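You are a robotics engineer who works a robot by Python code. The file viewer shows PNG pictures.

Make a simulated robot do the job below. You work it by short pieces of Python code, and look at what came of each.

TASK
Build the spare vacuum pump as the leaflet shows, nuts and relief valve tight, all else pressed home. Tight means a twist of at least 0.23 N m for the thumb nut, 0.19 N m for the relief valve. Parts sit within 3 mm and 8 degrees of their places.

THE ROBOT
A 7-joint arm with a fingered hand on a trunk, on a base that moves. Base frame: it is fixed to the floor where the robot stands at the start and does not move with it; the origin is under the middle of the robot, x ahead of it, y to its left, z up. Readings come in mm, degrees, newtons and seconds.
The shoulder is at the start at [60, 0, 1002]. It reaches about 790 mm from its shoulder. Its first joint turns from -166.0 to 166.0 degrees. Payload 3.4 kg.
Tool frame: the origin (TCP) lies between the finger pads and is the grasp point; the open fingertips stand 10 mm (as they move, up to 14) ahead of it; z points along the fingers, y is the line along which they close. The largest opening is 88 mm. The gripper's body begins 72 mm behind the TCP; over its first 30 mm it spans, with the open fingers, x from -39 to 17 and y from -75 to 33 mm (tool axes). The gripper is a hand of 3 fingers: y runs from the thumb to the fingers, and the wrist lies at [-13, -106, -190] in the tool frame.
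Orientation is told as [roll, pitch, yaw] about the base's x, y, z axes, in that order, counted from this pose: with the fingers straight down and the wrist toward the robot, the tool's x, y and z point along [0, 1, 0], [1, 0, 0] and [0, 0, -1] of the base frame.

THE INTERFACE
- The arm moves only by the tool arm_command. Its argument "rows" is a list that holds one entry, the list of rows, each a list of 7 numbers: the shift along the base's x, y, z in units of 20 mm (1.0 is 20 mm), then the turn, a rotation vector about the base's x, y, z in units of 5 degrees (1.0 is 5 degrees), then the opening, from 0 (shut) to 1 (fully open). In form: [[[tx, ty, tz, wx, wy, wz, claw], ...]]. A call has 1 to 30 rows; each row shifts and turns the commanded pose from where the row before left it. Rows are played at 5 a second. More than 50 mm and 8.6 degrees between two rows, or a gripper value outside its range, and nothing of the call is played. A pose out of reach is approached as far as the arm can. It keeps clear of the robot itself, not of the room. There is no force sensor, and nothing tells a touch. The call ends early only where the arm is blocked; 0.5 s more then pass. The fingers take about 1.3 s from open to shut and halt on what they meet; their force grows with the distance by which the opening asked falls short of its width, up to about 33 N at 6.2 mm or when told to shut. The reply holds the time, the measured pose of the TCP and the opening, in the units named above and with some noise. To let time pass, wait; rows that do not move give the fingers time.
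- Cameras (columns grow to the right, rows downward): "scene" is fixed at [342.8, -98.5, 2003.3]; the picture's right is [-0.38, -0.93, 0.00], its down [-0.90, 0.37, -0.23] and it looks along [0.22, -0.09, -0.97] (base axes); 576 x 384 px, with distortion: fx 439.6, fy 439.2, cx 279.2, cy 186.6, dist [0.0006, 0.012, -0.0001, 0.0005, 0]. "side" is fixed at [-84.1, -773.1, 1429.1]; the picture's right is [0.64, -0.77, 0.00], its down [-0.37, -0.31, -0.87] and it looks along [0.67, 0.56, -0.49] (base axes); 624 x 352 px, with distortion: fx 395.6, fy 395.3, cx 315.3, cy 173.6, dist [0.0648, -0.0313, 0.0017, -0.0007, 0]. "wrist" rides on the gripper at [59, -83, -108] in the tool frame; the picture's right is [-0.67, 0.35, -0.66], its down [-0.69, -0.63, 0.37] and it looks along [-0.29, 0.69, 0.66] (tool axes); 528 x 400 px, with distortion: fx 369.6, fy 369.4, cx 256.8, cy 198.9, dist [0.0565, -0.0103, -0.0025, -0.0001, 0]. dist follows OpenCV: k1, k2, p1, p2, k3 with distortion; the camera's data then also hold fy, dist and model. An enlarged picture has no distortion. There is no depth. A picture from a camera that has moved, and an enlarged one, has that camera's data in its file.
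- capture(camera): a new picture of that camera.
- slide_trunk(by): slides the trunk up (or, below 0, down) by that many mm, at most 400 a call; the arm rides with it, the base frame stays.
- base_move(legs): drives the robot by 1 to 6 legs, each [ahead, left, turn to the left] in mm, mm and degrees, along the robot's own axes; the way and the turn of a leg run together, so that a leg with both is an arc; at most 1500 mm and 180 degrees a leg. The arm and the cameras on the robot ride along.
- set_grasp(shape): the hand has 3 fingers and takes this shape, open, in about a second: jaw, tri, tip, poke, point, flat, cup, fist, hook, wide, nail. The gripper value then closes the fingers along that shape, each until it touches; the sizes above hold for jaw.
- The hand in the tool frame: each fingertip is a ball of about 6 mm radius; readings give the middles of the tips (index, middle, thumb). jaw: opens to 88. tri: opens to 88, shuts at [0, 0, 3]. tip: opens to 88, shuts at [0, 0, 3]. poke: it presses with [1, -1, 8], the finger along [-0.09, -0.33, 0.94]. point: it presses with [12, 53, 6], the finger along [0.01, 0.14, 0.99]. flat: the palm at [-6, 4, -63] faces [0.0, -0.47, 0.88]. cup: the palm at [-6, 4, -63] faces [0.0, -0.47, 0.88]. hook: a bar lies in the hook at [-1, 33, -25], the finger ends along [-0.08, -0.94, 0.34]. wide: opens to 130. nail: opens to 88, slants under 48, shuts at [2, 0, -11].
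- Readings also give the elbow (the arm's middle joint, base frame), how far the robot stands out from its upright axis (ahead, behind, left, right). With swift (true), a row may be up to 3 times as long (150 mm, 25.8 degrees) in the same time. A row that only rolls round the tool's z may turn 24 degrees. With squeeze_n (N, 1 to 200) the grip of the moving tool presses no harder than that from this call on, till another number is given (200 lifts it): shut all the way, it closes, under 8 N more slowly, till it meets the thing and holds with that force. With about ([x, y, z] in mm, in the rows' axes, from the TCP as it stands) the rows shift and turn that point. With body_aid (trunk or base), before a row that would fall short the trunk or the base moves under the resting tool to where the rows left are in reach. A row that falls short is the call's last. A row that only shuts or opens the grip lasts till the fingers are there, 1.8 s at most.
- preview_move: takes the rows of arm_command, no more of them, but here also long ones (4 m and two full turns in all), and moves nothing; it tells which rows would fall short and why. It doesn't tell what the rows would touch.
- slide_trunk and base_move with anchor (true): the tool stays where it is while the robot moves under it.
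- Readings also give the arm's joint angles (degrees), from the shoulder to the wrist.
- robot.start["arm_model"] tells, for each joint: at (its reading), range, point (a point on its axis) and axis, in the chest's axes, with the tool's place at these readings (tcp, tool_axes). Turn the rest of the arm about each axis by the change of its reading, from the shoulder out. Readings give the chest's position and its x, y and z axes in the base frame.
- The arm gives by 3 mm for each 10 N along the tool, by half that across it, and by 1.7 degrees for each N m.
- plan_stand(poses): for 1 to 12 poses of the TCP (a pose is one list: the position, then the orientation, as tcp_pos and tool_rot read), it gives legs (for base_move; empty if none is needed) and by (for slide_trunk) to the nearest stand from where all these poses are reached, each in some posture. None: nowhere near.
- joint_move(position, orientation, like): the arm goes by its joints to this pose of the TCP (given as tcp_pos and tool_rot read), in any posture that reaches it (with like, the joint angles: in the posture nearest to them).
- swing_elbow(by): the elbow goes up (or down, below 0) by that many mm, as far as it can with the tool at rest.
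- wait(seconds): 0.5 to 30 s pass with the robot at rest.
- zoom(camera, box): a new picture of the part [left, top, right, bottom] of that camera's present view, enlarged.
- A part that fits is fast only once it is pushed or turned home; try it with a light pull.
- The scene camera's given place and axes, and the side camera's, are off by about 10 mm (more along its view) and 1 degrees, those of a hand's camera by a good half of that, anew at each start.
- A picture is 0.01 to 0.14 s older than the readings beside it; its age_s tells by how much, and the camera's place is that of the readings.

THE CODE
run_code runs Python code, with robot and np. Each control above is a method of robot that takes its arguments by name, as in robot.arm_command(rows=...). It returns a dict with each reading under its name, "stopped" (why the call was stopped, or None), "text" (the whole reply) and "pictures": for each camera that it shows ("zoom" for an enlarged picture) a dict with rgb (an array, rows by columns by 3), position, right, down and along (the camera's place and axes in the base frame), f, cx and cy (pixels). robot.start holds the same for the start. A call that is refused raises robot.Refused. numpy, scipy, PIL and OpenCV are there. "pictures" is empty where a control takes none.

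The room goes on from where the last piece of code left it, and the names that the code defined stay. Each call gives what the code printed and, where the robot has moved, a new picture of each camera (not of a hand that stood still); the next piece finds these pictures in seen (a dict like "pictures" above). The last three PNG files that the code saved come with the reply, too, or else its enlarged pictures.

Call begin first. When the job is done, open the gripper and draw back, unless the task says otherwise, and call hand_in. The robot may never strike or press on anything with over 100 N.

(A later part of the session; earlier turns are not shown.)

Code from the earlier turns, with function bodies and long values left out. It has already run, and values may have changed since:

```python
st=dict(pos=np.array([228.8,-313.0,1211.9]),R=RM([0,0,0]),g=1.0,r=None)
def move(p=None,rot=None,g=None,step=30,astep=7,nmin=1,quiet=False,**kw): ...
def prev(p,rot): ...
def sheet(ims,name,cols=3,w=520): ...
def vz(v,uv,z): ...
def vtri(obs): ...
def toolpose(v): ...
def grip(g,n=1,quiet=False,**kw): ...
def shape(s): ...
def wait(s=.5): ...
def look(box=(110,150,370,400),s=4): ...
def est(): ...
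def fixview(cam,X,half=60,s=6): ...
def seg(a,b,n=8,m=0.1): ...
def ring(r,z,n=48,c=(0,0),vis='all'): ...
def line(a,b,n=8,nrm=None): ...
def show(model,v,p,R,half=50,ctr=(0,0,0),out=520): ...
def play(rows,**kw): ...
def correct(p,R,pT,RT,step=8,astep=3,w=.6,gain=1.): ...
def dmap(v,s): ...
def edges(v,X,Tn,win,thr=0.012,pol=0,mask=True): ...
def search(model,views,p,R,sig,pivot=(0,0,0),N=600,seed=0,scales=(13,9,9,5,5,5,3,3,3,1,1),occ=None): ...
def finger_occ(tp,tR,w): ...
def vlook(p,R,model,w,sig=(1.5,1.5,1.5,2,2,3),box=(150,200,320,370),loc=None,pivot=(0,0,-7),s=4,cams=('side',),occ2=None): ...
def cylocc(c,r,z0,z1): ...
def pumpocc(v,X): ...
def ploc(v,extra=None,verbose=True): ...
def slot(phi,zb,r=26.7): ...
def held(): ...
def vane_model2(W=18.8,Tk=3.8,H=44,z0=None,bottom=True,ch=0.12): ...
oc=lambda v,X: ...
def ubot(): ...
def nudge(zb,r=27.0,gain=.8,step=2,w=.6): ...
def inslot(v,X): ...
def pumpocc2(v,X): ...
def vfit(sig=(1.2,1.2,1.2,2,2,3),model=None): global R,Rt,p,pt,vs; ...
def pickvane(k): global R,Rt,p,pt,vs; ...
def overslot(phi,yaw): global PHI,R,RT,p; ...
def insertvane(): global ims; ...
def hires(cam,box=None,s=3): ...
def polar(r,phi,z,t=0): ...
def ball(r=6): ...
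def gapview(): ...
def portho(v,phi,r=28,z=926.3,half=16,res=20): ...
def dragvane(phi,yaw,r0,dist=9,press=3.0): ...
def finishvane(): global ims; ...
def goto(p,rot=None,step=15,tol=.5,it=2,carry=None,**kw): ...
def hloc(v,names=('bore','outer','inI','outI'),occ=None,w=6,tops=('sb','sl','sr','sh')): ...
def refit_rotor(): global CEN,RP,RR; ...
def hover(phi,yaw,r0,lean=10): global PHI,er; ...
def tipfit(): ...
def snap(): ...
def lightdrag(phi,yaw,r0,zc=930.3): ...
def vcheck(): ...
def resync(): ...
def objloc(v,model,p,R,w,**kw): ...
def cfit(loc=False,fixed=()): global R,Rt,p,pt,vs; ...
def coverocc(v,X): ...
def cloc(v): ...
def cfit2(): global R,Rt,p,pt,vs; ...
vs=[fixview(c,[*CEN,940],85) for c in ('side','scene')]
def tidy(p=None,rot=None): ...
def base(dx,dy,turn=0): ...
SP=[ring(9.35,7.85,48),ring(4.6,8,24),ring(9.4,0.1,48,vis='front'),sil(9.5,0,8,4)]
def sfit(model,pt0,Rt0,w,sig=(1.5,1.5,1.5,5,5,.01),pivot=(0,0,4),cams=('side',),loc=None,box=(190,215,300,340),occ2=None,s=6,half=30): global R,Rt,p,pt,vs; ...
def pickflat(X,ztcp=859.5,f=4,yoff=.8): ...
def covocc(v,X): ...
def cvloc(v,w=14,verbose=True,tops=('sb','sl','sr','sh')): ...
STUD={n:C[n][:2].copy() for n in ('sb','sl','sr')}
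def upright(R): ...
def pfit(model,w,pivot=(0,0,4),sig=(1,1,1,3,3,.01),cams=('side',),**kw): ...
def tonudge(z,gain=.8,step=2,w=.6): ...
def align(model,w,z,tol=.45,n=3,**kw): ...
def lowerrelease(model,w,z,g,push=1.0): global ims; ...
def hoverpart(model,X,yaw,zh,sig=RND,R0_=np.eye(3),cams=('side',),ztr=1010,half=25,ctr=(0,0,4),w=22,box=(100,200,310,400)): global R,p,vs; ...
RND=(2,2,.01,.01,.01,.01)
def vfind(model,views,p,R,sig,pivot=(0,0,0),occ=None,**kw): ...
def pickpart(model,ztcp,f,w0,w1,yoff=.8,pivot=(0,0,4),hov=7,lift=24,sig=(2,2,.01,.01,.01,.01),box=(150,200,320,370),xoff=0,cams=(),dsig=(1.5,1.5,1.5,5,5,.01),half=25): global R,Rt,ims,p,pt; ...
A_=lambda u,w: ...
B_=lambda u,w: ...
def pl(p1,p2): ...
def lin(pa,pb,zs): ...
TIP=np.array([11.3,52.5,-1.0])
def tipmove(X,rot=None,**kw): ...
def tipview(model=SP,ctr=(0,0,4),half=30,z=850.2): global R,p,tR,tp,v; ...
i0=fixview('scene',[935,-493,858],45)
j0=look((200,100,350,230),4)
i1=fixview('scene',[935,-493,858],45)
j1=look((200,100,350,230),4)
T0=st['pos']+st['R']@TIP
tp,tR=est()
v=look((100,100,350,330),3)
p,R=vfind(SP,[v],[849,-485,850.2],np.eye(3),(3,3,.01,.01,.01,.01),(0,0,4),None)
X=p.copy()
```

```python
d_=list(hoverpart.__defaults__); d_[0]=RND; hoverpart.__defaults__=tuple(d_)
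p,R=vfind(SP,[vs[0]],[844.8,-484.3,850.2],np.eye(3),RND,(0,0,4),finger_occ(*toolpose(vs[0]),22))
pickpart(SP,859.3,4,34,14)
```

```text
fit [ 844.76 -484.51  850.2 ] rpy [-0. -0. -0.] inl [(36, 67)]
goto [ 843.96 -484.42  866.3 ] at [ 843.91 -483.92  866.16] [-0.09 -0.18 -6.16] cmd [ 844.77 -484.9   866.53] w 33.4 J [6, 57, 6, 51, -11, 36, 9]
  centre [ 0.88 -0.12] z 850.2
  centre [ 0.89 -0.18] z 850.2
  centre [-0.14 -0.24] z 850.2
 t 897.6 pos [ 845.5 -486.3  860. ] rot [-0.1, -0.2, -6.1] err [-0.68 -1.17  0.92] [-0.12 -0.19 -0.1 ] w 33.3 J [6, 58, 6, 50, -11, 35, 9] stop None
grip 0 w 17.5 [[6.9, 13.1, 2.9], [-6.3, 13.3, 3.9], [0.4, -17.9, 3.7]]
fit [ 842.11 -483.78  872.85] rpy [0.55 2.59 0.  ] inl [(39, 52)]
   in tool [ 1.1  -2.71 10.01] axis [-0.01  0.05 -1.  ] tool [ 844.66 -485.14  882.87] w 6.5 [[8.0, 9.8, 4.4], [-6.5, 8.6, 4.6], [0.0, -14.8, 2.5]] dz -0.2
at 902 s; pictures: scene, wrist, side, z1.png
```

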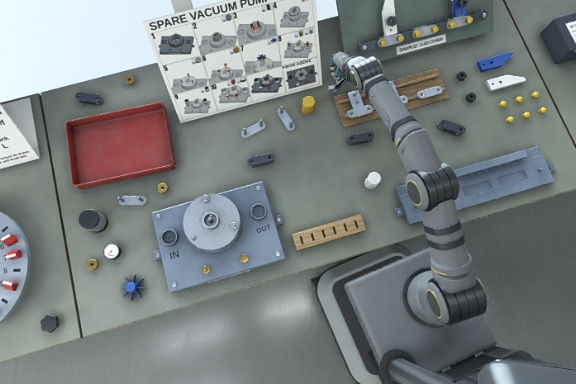

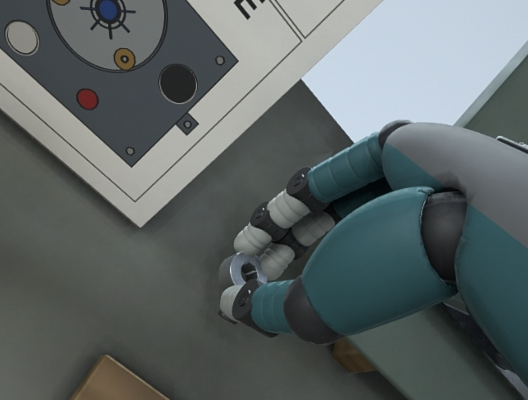

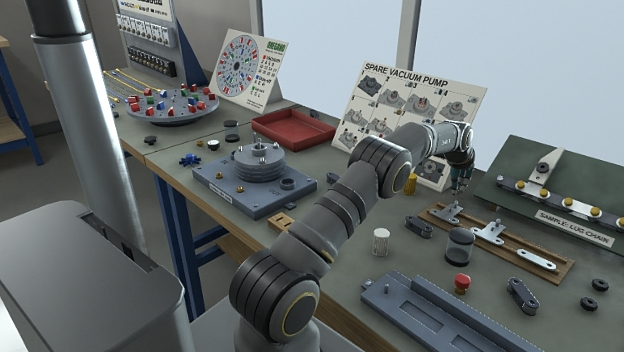

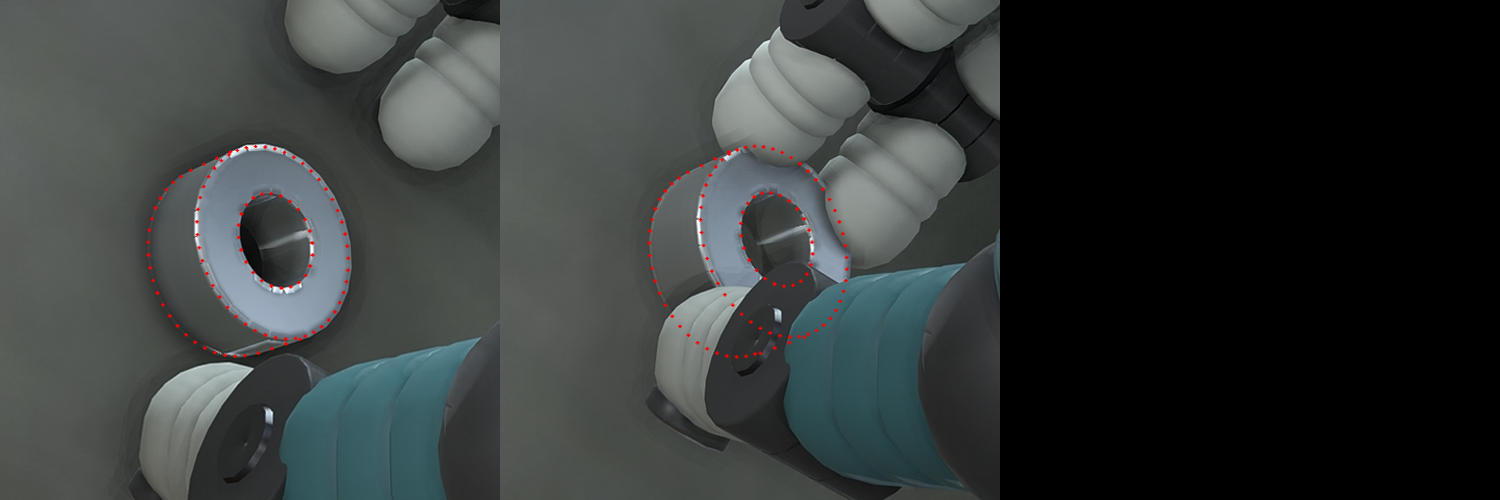

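```python
move([830,-483,940],step=12); move([700,-480,1050],[0,0,0],step=25)
base(-100,0); base(0,440)
TGT=STUD['sl']
move([*TGT,1030],[0,0,0],step=25); move([*TGT,985],step=10); wait()
p,R=held(); correct(p,R,[*TGT,961],upright(R)); pfit(SP,14,sig=(1.5,1.5,1.5,5,5,.01))
sheet([show(SP,k,p,R,30,(0,0,4),600) for k in vs],'z1.png',2,600)
```

```text
t 903.1 pos [ 829.7 -483.3  940.1] rot [-0.1, -0.2, -6.1] err [-0.3 -0.3  0.1] [-0.12 -0.19 -0.1 ] w 6.5 J [6, 48, 7, 53, -10, 43, 8] stop None
 t 905.0 pos [ 698.9 -479.5 1049.6] rot [0.1, -0.3, 0.3] err [-1.1  0.5 -0.4] [ 0.1 -0.3  0.3] w 6.8 J [18, 12, 16, 86, -2, 45, -3] stop None
chest [32.8, -463.7, 1001.6] [33.4, -463.7, 0.5] tcp [ 598.08 -479.06 1050.92]
chest [30.9, -25.6, 1001.4] [31.1, -26.0, 0.7] tcp [ 594.65  -40.44 1051.72]
 t 911.7 pos [ 551.2   37.5 1030.1] rot [-0.1, -0.1, 0.2] err [ 0.05 -0.9   0.1 ] [-0.1 -0.1  0.2] w 8.3 J [10, 3, 18, 101, -9, 40, 13] stop None
 t 913.3 pos [551.2  37.9 985.1] rot [-0.1, 0.0, 0.2] err [ 0.05 -0.5   0.1 ] [-0.1 -0.   0.2] w 8.3 J [9, 5, 18, 106, -12, 32, 16] stop None
locate [-0.27  0.55 -0.19  0.04 -0.02  0.01] inl 32 / 33
fit [551.02  38.26 961.14] rpy [2.67 4.28 6.53] inl [(31, 42), (45, 61)]
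   in tool [ 1.24 -3.17 10.04] axis [-0.04  0.12 -0.99] tool [553.75  37.07 971.31] w 7.7 [[7.8, 7.7, 4.5], [-7.0, 8.7, 3.7], [0.9, -15.2, 3.4]] dz 0.1
   off target [-0.13 -0.15] z 961.1 axis [ 0.08 -0.04  1.  ]
at 916 s; pictures: scene, wrist, side, z1.png
```

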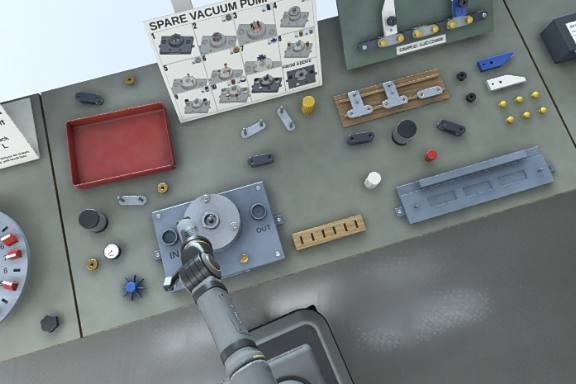

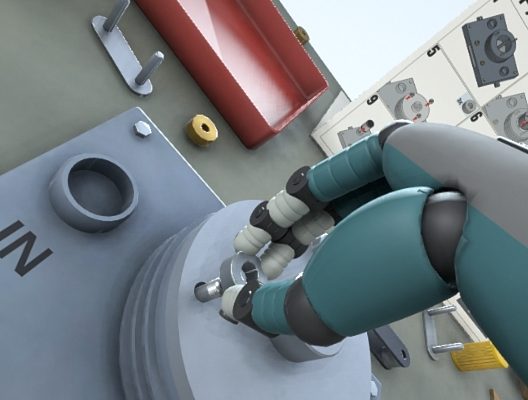

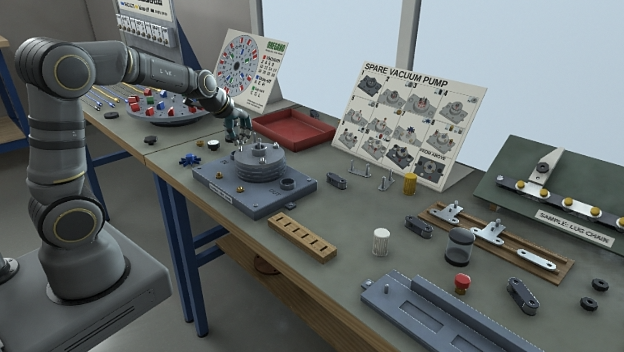

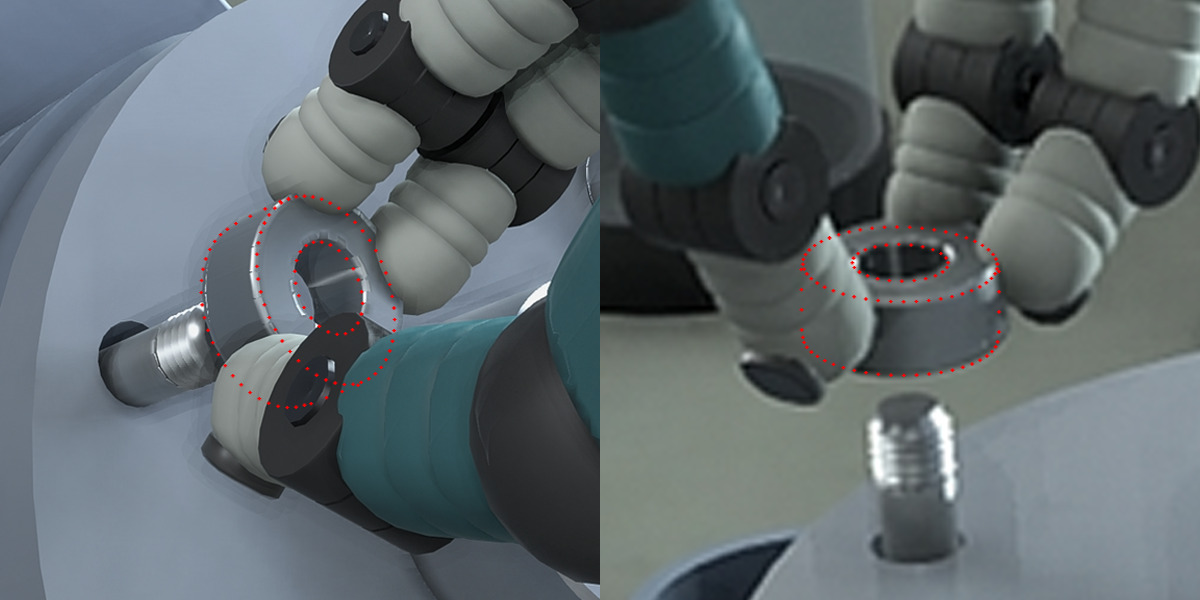

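```python
correct(p,R,[*TGT,957],upright(R),gain=.5); pfit(SP,14,sig=(1.5,1.5,1.5,3,3,.01))
tonudge(955.5,.7); pfit(SP,14); im0=[show(SP,k,p,R,30,(0,0,4),500) for k in vs]
if np.linalg.norm(p[:2]-TGT)<.8:
    tonudge(949.5,.5); pfit(SP,14)
sheet(im0+[show(SP,k,p,R,30,(0,0,4),500) for k in vs],'z1.png',2,500)
```

```text
locate [-0.52  0.49 -0.25  0.04  0.01 -0.  ] inl 32 / 32
fit [552.05  38.1  956.43] rpy [0.08 1.8  6.38] inl [(33, 44), (41, 61)]
   in tool [ 1.13 -3.14  9.9 ] axis [-0.02  0.12 -0.99] tool [554.29  37.22 966.59] w 7.7 [[7.8, 7.7, 4.5], [-7.0, 8.7, 3.7], [0.9, -15.2, 3.4]] dz -0.6
   off target [ 0.89 -0.3 ] z 956.4 axis [0.03 0.   1.  ]
locate [ 0.42  0.43  0.2   0.02 -0.03  0.04] inl 32 / 32
fit [551.12  38.02 954.82] rpy [1.13 2.07 6.42] inl [(36, 50), (36, 54)]
   in tool [ 1.4  -3.2  10.46] axis [-0.04  0.13 -0.99] tool [553.38  36.88 965.56] w 5.9 [[8.2, 8.8, 3.9], [-8.4, 8.9, 3.2], [0.8, -16.6, 2.3]] dz -0.7
   off target [-0.03 -0.38] z 954.8 axis [ 0.04 -0.02  1.  ]
locate [ 0.44 -0.12 -0.04  0.   -0.02  0.02] inl 29 / 31
fit [552.57  37.8  953.35] rpy [-1.44  2.76  6.32] inl [(31, 50), (40, 65)]
   in tool [ 0.41 -2.41  8.84] axis [ 0.01  0.14 -0.99] tool [554.17  37.62 962.38] w 9.5 [[7.6, 9.4, 2.7], [-7.1, 9.8, 4.2], [-0.3, -15.1, 2.7]] dz 1.4
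   off target [ 1.41 -0.6 ] z 953.4 axis [0.05 0.03 1.  ]
at 920 s; pictures: scene, wrist, side, z1.png
```

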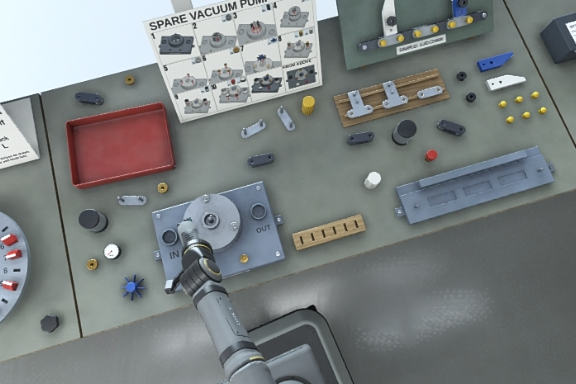

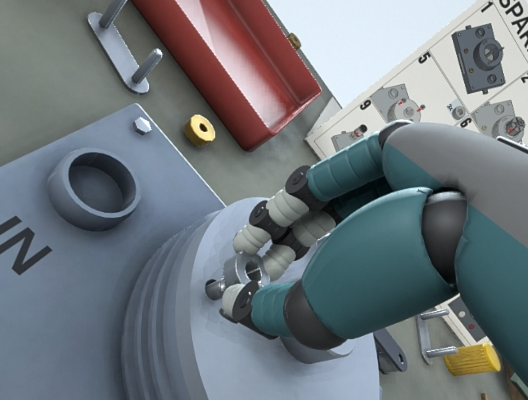

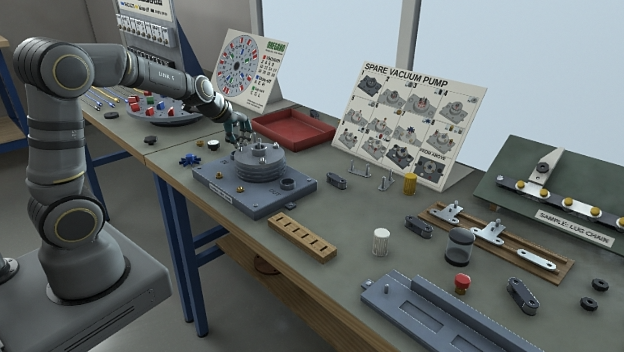

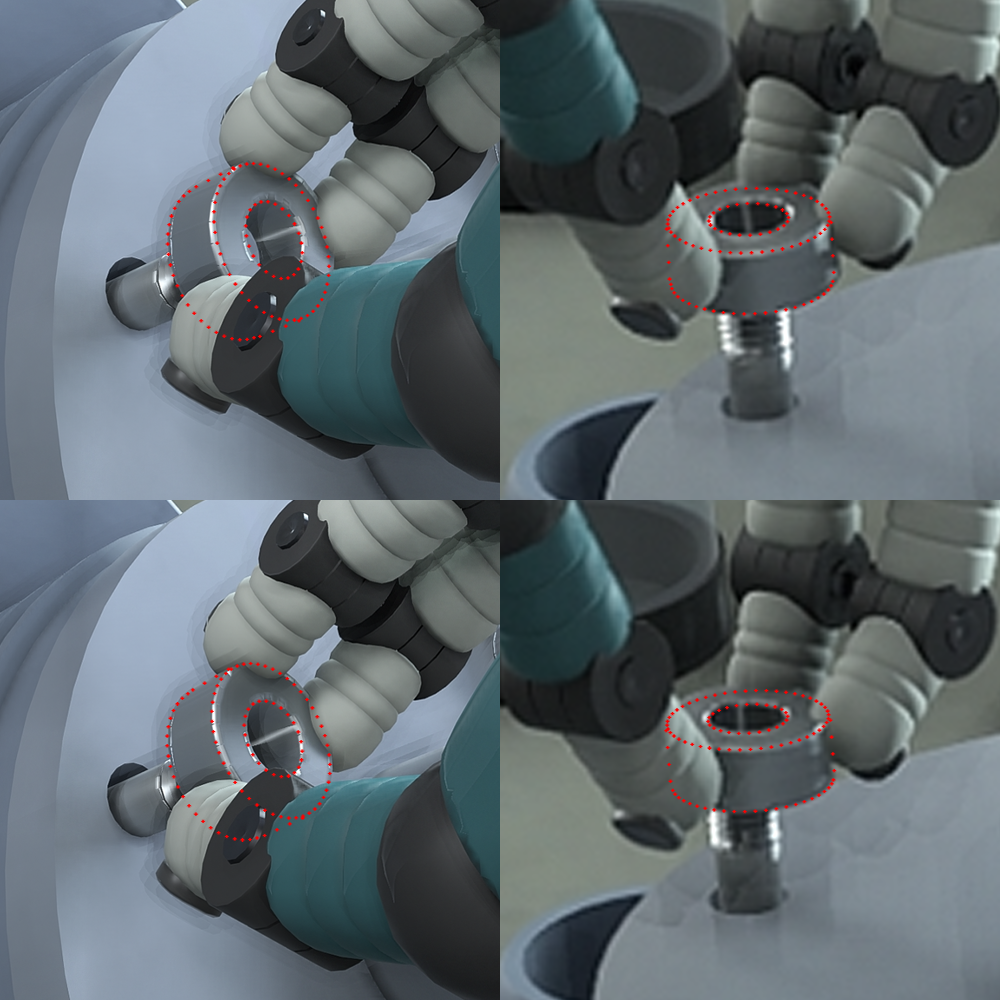

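```python
move(st['pos']+[-1.0,0.5,2.5],step=1.5,quiet=True); wait(.6); pfit(SP,14)
tonudge(p[2]-1.5,.7); pfit(SP,14)
sheet([show(SP,k,p,R,30,(0,0,4),500) for k in vs],'z1.png',2,500)
```

```text
locate [ 0.07 -0.25 -0.48  0.01  0.02 -0.01] inl 29 / 30
fit [550.81  39.18 953.4 ] rpy [1.37 4.15 6.48] inl [(34, 53), (45, 65)]
   in tool [ 0.95 -2.94  9.33] axis [-0.04  0.16 -0.99] tool [552.9   38.46 962.98] w 9.5 [[7.6, 9.4, 2.7], [-7.1, 9.8, 4.2], [-0.3, -15.1, 2.7]] dz -0.5
   off target [-0.34  0.78] z 953.4 axis [ 0.07 -0.02  1.  ]
locate [ 0.03 -0.85  0.09 -0.05  0.   -0.04] inl 31 / 32
fit [550.1   38.82 952.19] rpy [1.33 3.44 6.44] inl [(33, 59), (43, 62)]
   in tool [ 0.91 -2.95  9.35] axis [-0.04  0.15 -0.99] tool [552.19  38.15 961.79] w 9.5 [[7.6, 9.4, 2.7], [-7.1, 9.8, 4.2], [-0.3, -15.1, 2.7]] dz -0.2
   off target [-1.06  0.42] z 952.2 axis [ 0.06 -0.02  1.  ]
at 923 s; pictures: scene, wrist, side, z1.png
```

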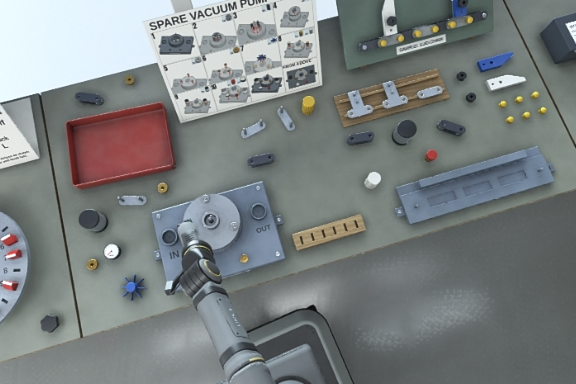

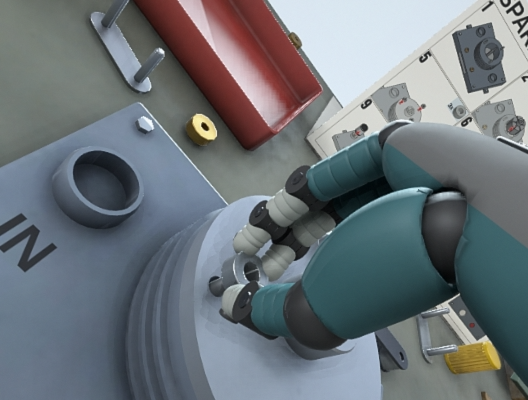

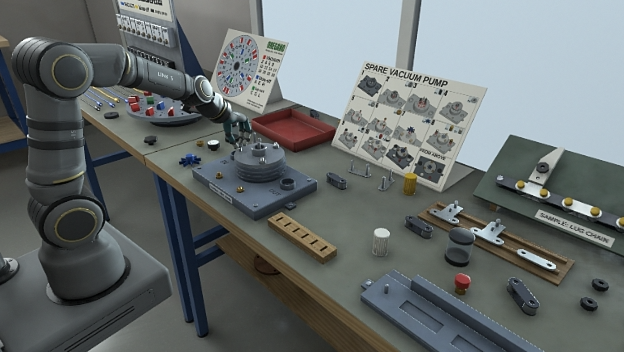

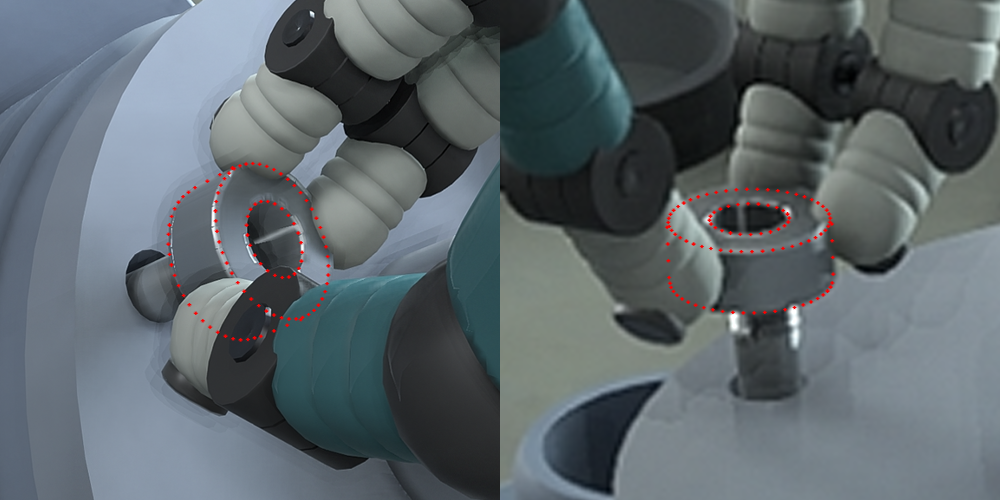

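```python
tonudge(951.5,.6); pfit(SP,14)
tonudge(948,.4); pfit(SP,14)
sheet([show(SP,k,p,R,30,(0,0,4),500) for k in vs],'z1.png',2,500)
```

```text
locate [ 0.03 -0.39 -0.   -0.01 -0.02 -0.02] inl 29 / 30
fit [551.45  38.52 950.99] rpy [0.97 2.61 6.42] inl [(36, 47), (47, 70)]
   in tool [ 0.88 -3.02  9.2 ] axis [-0.04  0.14 -0.99] tool [553.63  37.87 960.44] w 9.6 [[7.6, 9.4, 2.7], [-7.1, 9.8, 4.2], [-0.3, -15.1, 2.7]] dz -0.8
   off target [0.3  0.12] z 951.0 axis [ 0.05 -0.01  1.  ]
locate [ 0.13 -0.08  0.1   0.01 -0.02  0.  ] inl 31 / 31
fit [550.82  38.54 948.24] rpy [1.44 3.47 6.46] inl [(36, 54), (50, 68)]
   in tool [ 1.   -3.41  9.04] axis [-0.04  0.15 -0.99] tool [553.4   37.76 957.57] w 9.6 [[7.6, 9.4, 2.7], [-7.1, 9.8, 4.2], [-0.3, -15.1, 2.7]] dz -0.7
   off target [-0.33  0.14] z 948.2 axis [ 0.06 -0.02  1.  ]
at 925 s; pictures: scene, wrist, side, z1.png
```

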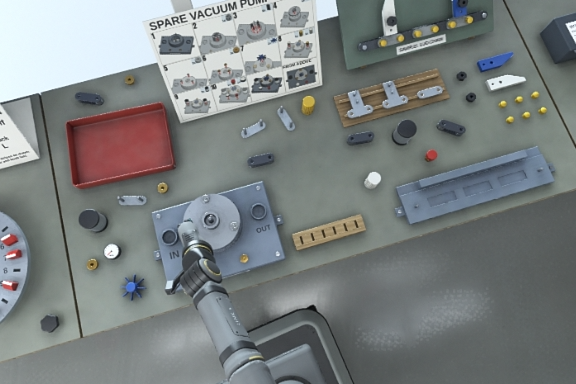

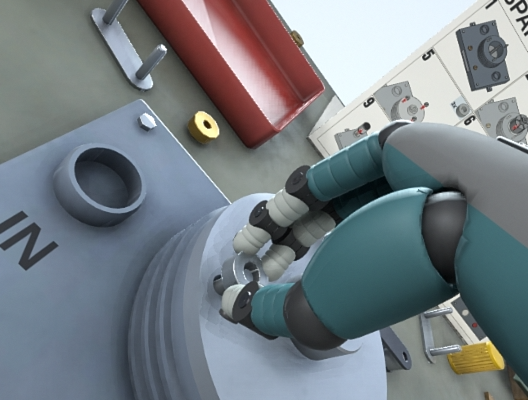

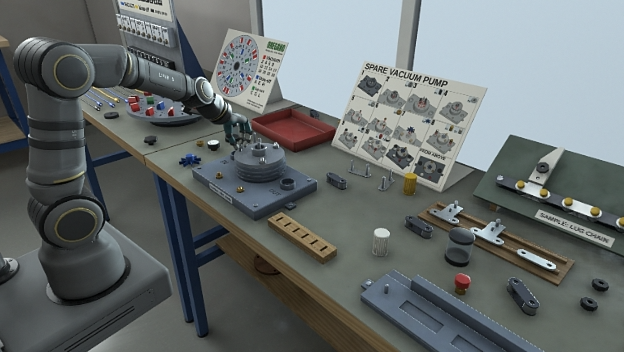

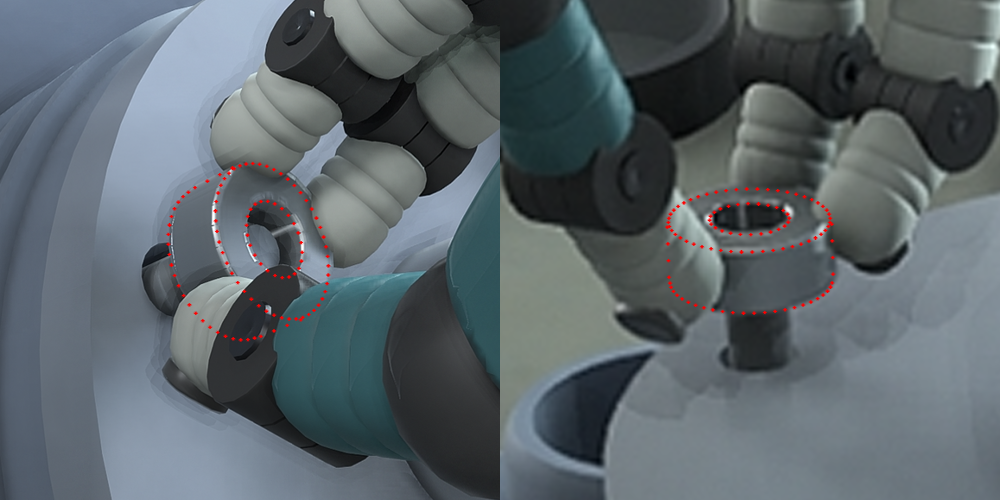

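```python
lowerrelease(SP,14,938.3,.36,push=0.3)
tidy([590,-120,1150])
a=fixview('scene',[1000,60,860],170); b=fixview('side',[950,60,860],200)
sheet([a,b],'z2.png',2,750)
```

```text
locate [ 0.16 -0.77 -0.26 -0.04 -0.01 -0.09] inl 27 / 33
fit [550.98  38.01 940.8 ] rpy [0.5  2.02 6.28] inl [(36, 48), (34, 57)]
   in tool [ 1.57 -3.64  8.27] axis [-0.03  0.13 -0.99] tool [553.85  36.63 949.4 ] w 9.6 [[7.6, 9.4, 2.7], [-7.0, 7.7, 3.4], [-0.3, -15.1, 2.7]] dz 1.3
   off target [-0.18 -0.4 ] z 940.8 axis [ 0.04 -0.01  1.  ]
grip 0.36 w 36.1 [[7.1, 21.7, 3.9], [-6.9, 21.8, 4.0], [-0.5, -28.3, 2.8]]
locate [-0.27 -0.32 -0.01 -0.03  0.04 -0.02] inl 41 / 44
fit [551.25  38.69 938.01] rpy [-0.43  0.69  6.3 ] inl [(55, 78), (65, 95)]
 t 936.6 pos [ 591.6 -119.6 1150.7] rot [0.0, -0.4, 0.3] err [0.58 0.4  0.23] [-0.05  0.02  0.06] w 31.4 J [21, 18, 8, 60, 7, 66, -15] stop None
at 937 s; pictures: scene, wrist, side, z1.png, z2.png
```

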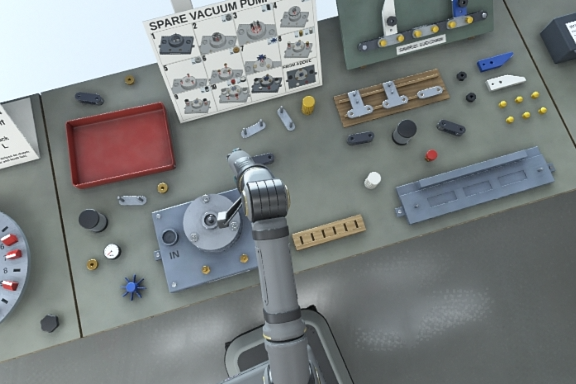

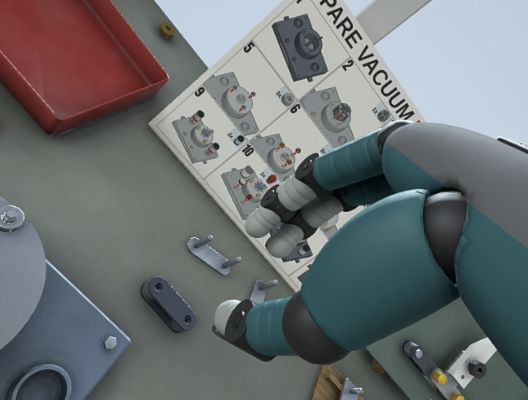

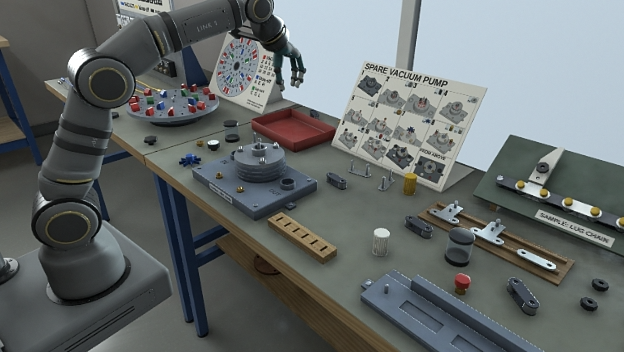

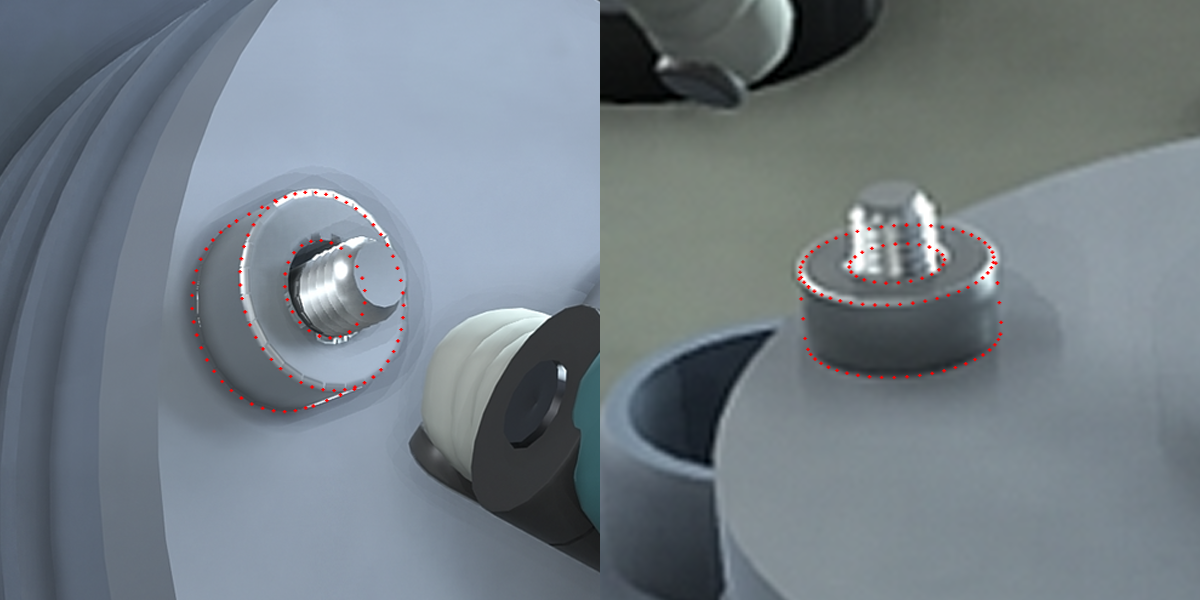

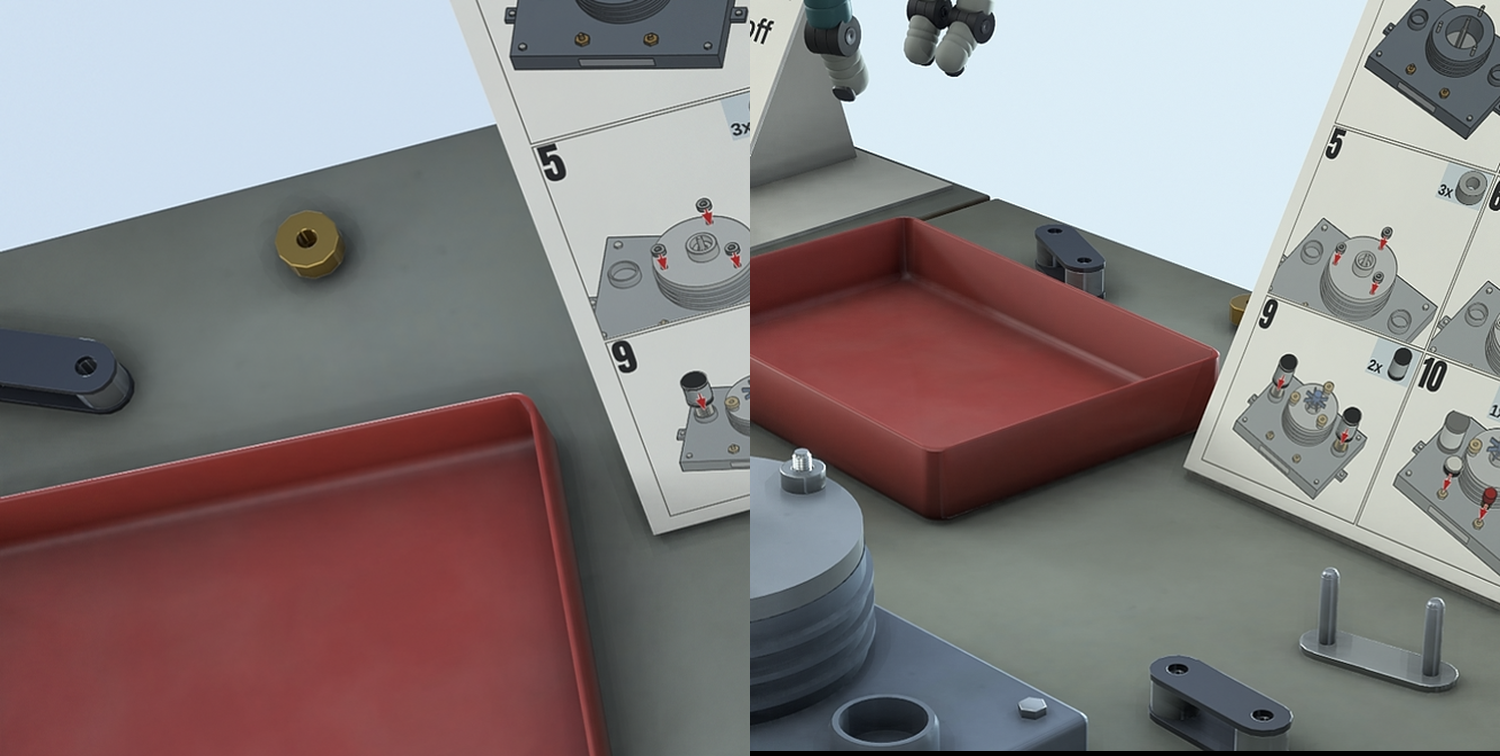

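```python
sa=a['rgb'].shape[1]/750; sb_=b['rgb'].shape[1]/750
print('tray back right top',vtri([A_(527,396),B_(1218,352)]))
print('leaflet left corner',vtri([A_(656,533),B_(1186,467)]))
print('leaflet edge'); lin(pl(A_(656,533),A_(450,0)),pl(B_(1186,467),B_(1372,0)),[855,900,1000,1100])
print('tray back edge',vz(*A_(0,497),885), 'front right',vz(*B_(936,450),885),'back left',vz(*B_(905,218),885))
print('nut',vz(*A_(306,238),866),'link',vz(*A_(86,366),868),'bench back',vz(*A_(300,174),850.2))
for rot in ([0,0,0],[0,-15,0],[0,-30,0]):
    r=robot.plan_stand(poses=[[1072,67,866]+rot]); print(rot,r['text'][:300])
print(st['r']['text'])
```

```text
tray back right top (array([951.29,   0.91, 890.61]), [0.03, 0.03])
leaflet left corner (array([891.04, -26.15, 855.36]), [0.15, 0.15])
leaflet edge
    [891.26 -26.03 855.  ]
    [917.9  -28.56 900.  ]
    [ 977.08  -34.19 1000.  ]
    [1036.26  -39.81 1100.  ]
tray back edge [993.83 214.78 885.  ] front right [778.38  38.34 885.  ] back left [1003.22  269.33  885.  ]
nut [1070.24   66.53  866.  ] link [1047.35  169.56  868.  ] bench back [1110.74   61.86  850.2 ]
[0, 0, 0] legs: [[375.0, 75.0, 0.0]]
by: -100.0
[0, -15, 0] legs: [[375.0, 75.0, 0.0]]
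by: -100.0
[0, -30, 0] legs: [[375.0, 0.0, 0.0]]
by: -100.0
time: 936.6
tcp_pos: [591.6, -119.6, 1150.7]
tool_rot: [0.0, -0.4, 0.3]
grip_width: 31.4
shape: tri
fingertips: [[7.1, 21.7, 3.9], [-6.9, 21.8, 4.0], [0.0, -21.4, 2.2]]
joint angles: [21.0, 17.9, 7.5, 59.7, 7.2, 66.3, -15.3]
elbow: [199.1, -61.8, 1238.0]
trunk travel left (down, up): [-474.0, 116.0]
robot x, y, heading: [31.1, -26.0, 0.7]
stands out: [612.0, 264.0, 266.0, 266.0]
chest position: [31.1, -26.6, 1001.6]
chest axes: [[1.0, 0.0084, 0.0002], [-0.0084, 1.0, -0.0003], [-0.0002, 0.0003, 1.0]]
at 937 s; pictures: scene, wrist, side
```

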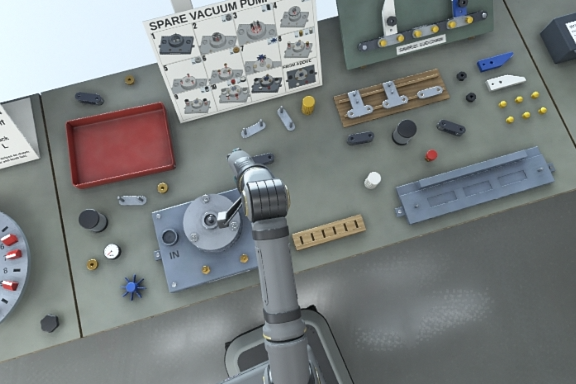

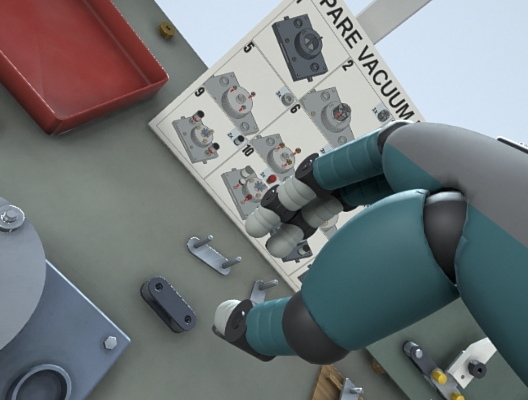

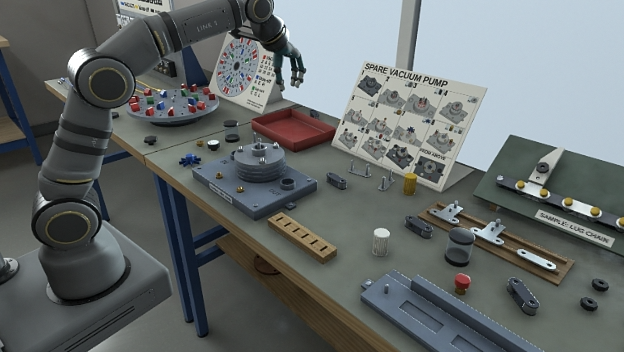

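```python
move([728,82,1010],[0,0,10],step=30); grip(.5); move([722,81,905],step=15); wait()
v=look((110,200,290,380),5); d=fixview('side',[728,82,860],30); s_=fixview('scene',[728,82,860],30)
sheet([v,d,s_],'z1.png',3,600)
```

```text
[<function ring.<locals>.f at 0x7f50bf4fb1a0>, <function ring.<locals>.f at 0x7f50bf49e340>, <function ring.<locals>.f at 0x7f50bf49fc40>, <function sil.<locals>.f at 0x7f50bf49d620>]
 t 939.4 pos [ 726.6   82.9 1008.4] rot [0.1, 0.4, 9.9] err [-1.4  0.9 -1.6] [ 0.03  0.41 -0.1 ] w 31.4 J [-7, 63, 6, 12, -5, 68, -1] stop None
grip 0.5 w 42.8 [[6.4, 27.8, 3.7], [-7.0, 27.8, 2.9], [0.5, -28.0, 1.7]]
 t 943.3 pos [722.6  81.2 905.9] rot [0.2, 0.3, 9.6] err [0.6 0.2 0.9] [ 0.15  0.33 -0.4 ] w 42.8 J [-3, 52, 9, 52, -8, 40, 2] stop None
at 944 s; pictures: scene, wrist, side, z1.png
```

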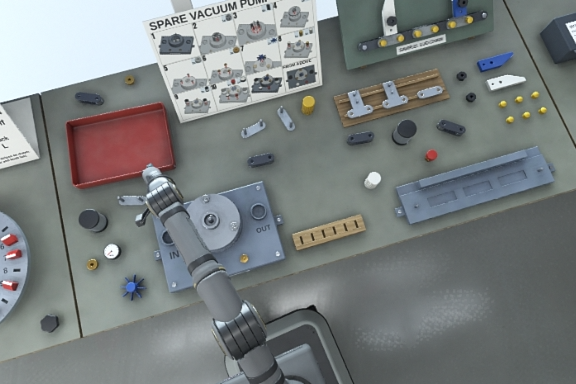

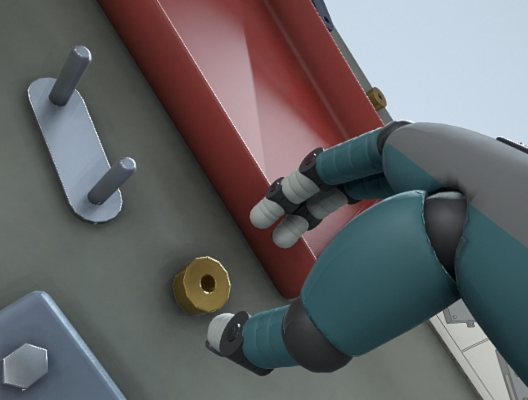

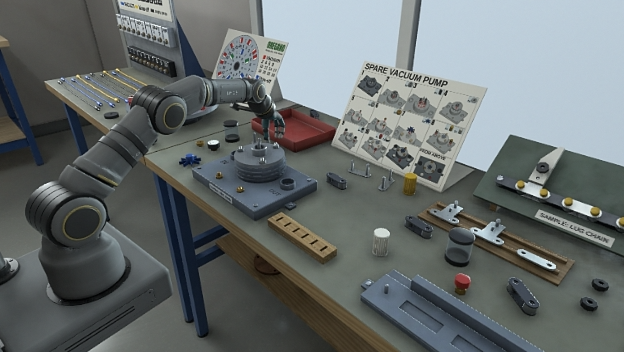

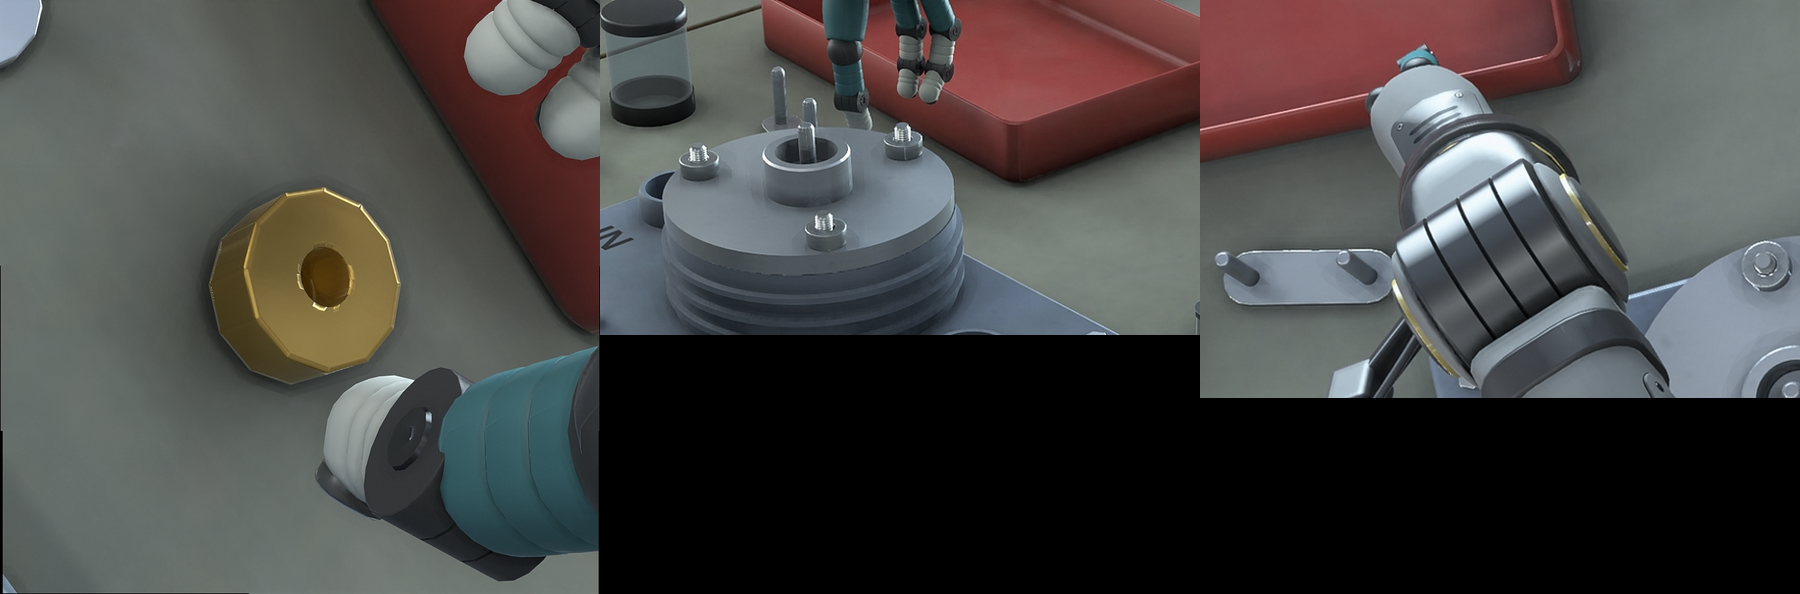

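```python
v1=v
move([715,70,920],[0,0,-30],step=15); wait(); v2=look((110,200,290,380),5)
d=hires('side',[180,126,212,152],6)
def NUTM(r=13.6,z0=6,z1=16,rh=3.8,ch=.0):
    an=np.radians(np.arange(13)*30.); P=np.c_[r*np.cos(an),r*np.sin(an)]; m=[]
    for i in range(12):
        n_=np.r_[(P[i]+P[i+1])/2,0]; n_/=np.linalg.norm(n_)
        a_=P[i]*.85+P[i+1]*.15; b_=P[i]*.15+P[i+1]*.85
        def top(cam,a_=a_,b_=b_,n_=n_):
            X,Tn=seg([*a_,z1],[*b_,z1],4)
            if np.dot(cam-X[0],n_)>0: X=X-.5*n_
            else: X=X-.25*n_-[0,0,.2]
            return X,Tn
        m.append(top); m.append(line([*a_,z0],[*b_,z0],4,nrm=n_))
    def sl_(cam):
        N=np.c_[(P[:-1]+P[1:])/2]; vis=((cam[:2]-N)*N).sum(1)>0; o=[seg([*P[i],z0+1],[*P[i],z1-1],6) for i in range(12) if vis[i]!=vis[i-1]]
        if not o: return np.zeros((0,3)),np.zeros((0,3))
        return np.concatenate([k[0] for k in o]),np.concatenate([k[1] for k in o])
    return m+[sl_,ring(rh,z1,16)]
sheet([v1,v2,d],'z1.png',3,600); print(v1['rgb'].shape)
```

```text
t 945.6 pos [714.5  71.6 920.1] rot [0.1, 0.2, -30.1] err [-0.5  1.6  0.1] [ 0.19  0.12 -0.1 ] w 42.8 J [-20, 55, -14, 45, -16, 55, 51] stop None
(892, 900, 3)
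at 946 s; pictures: scene, wrist, side, z1.png
```

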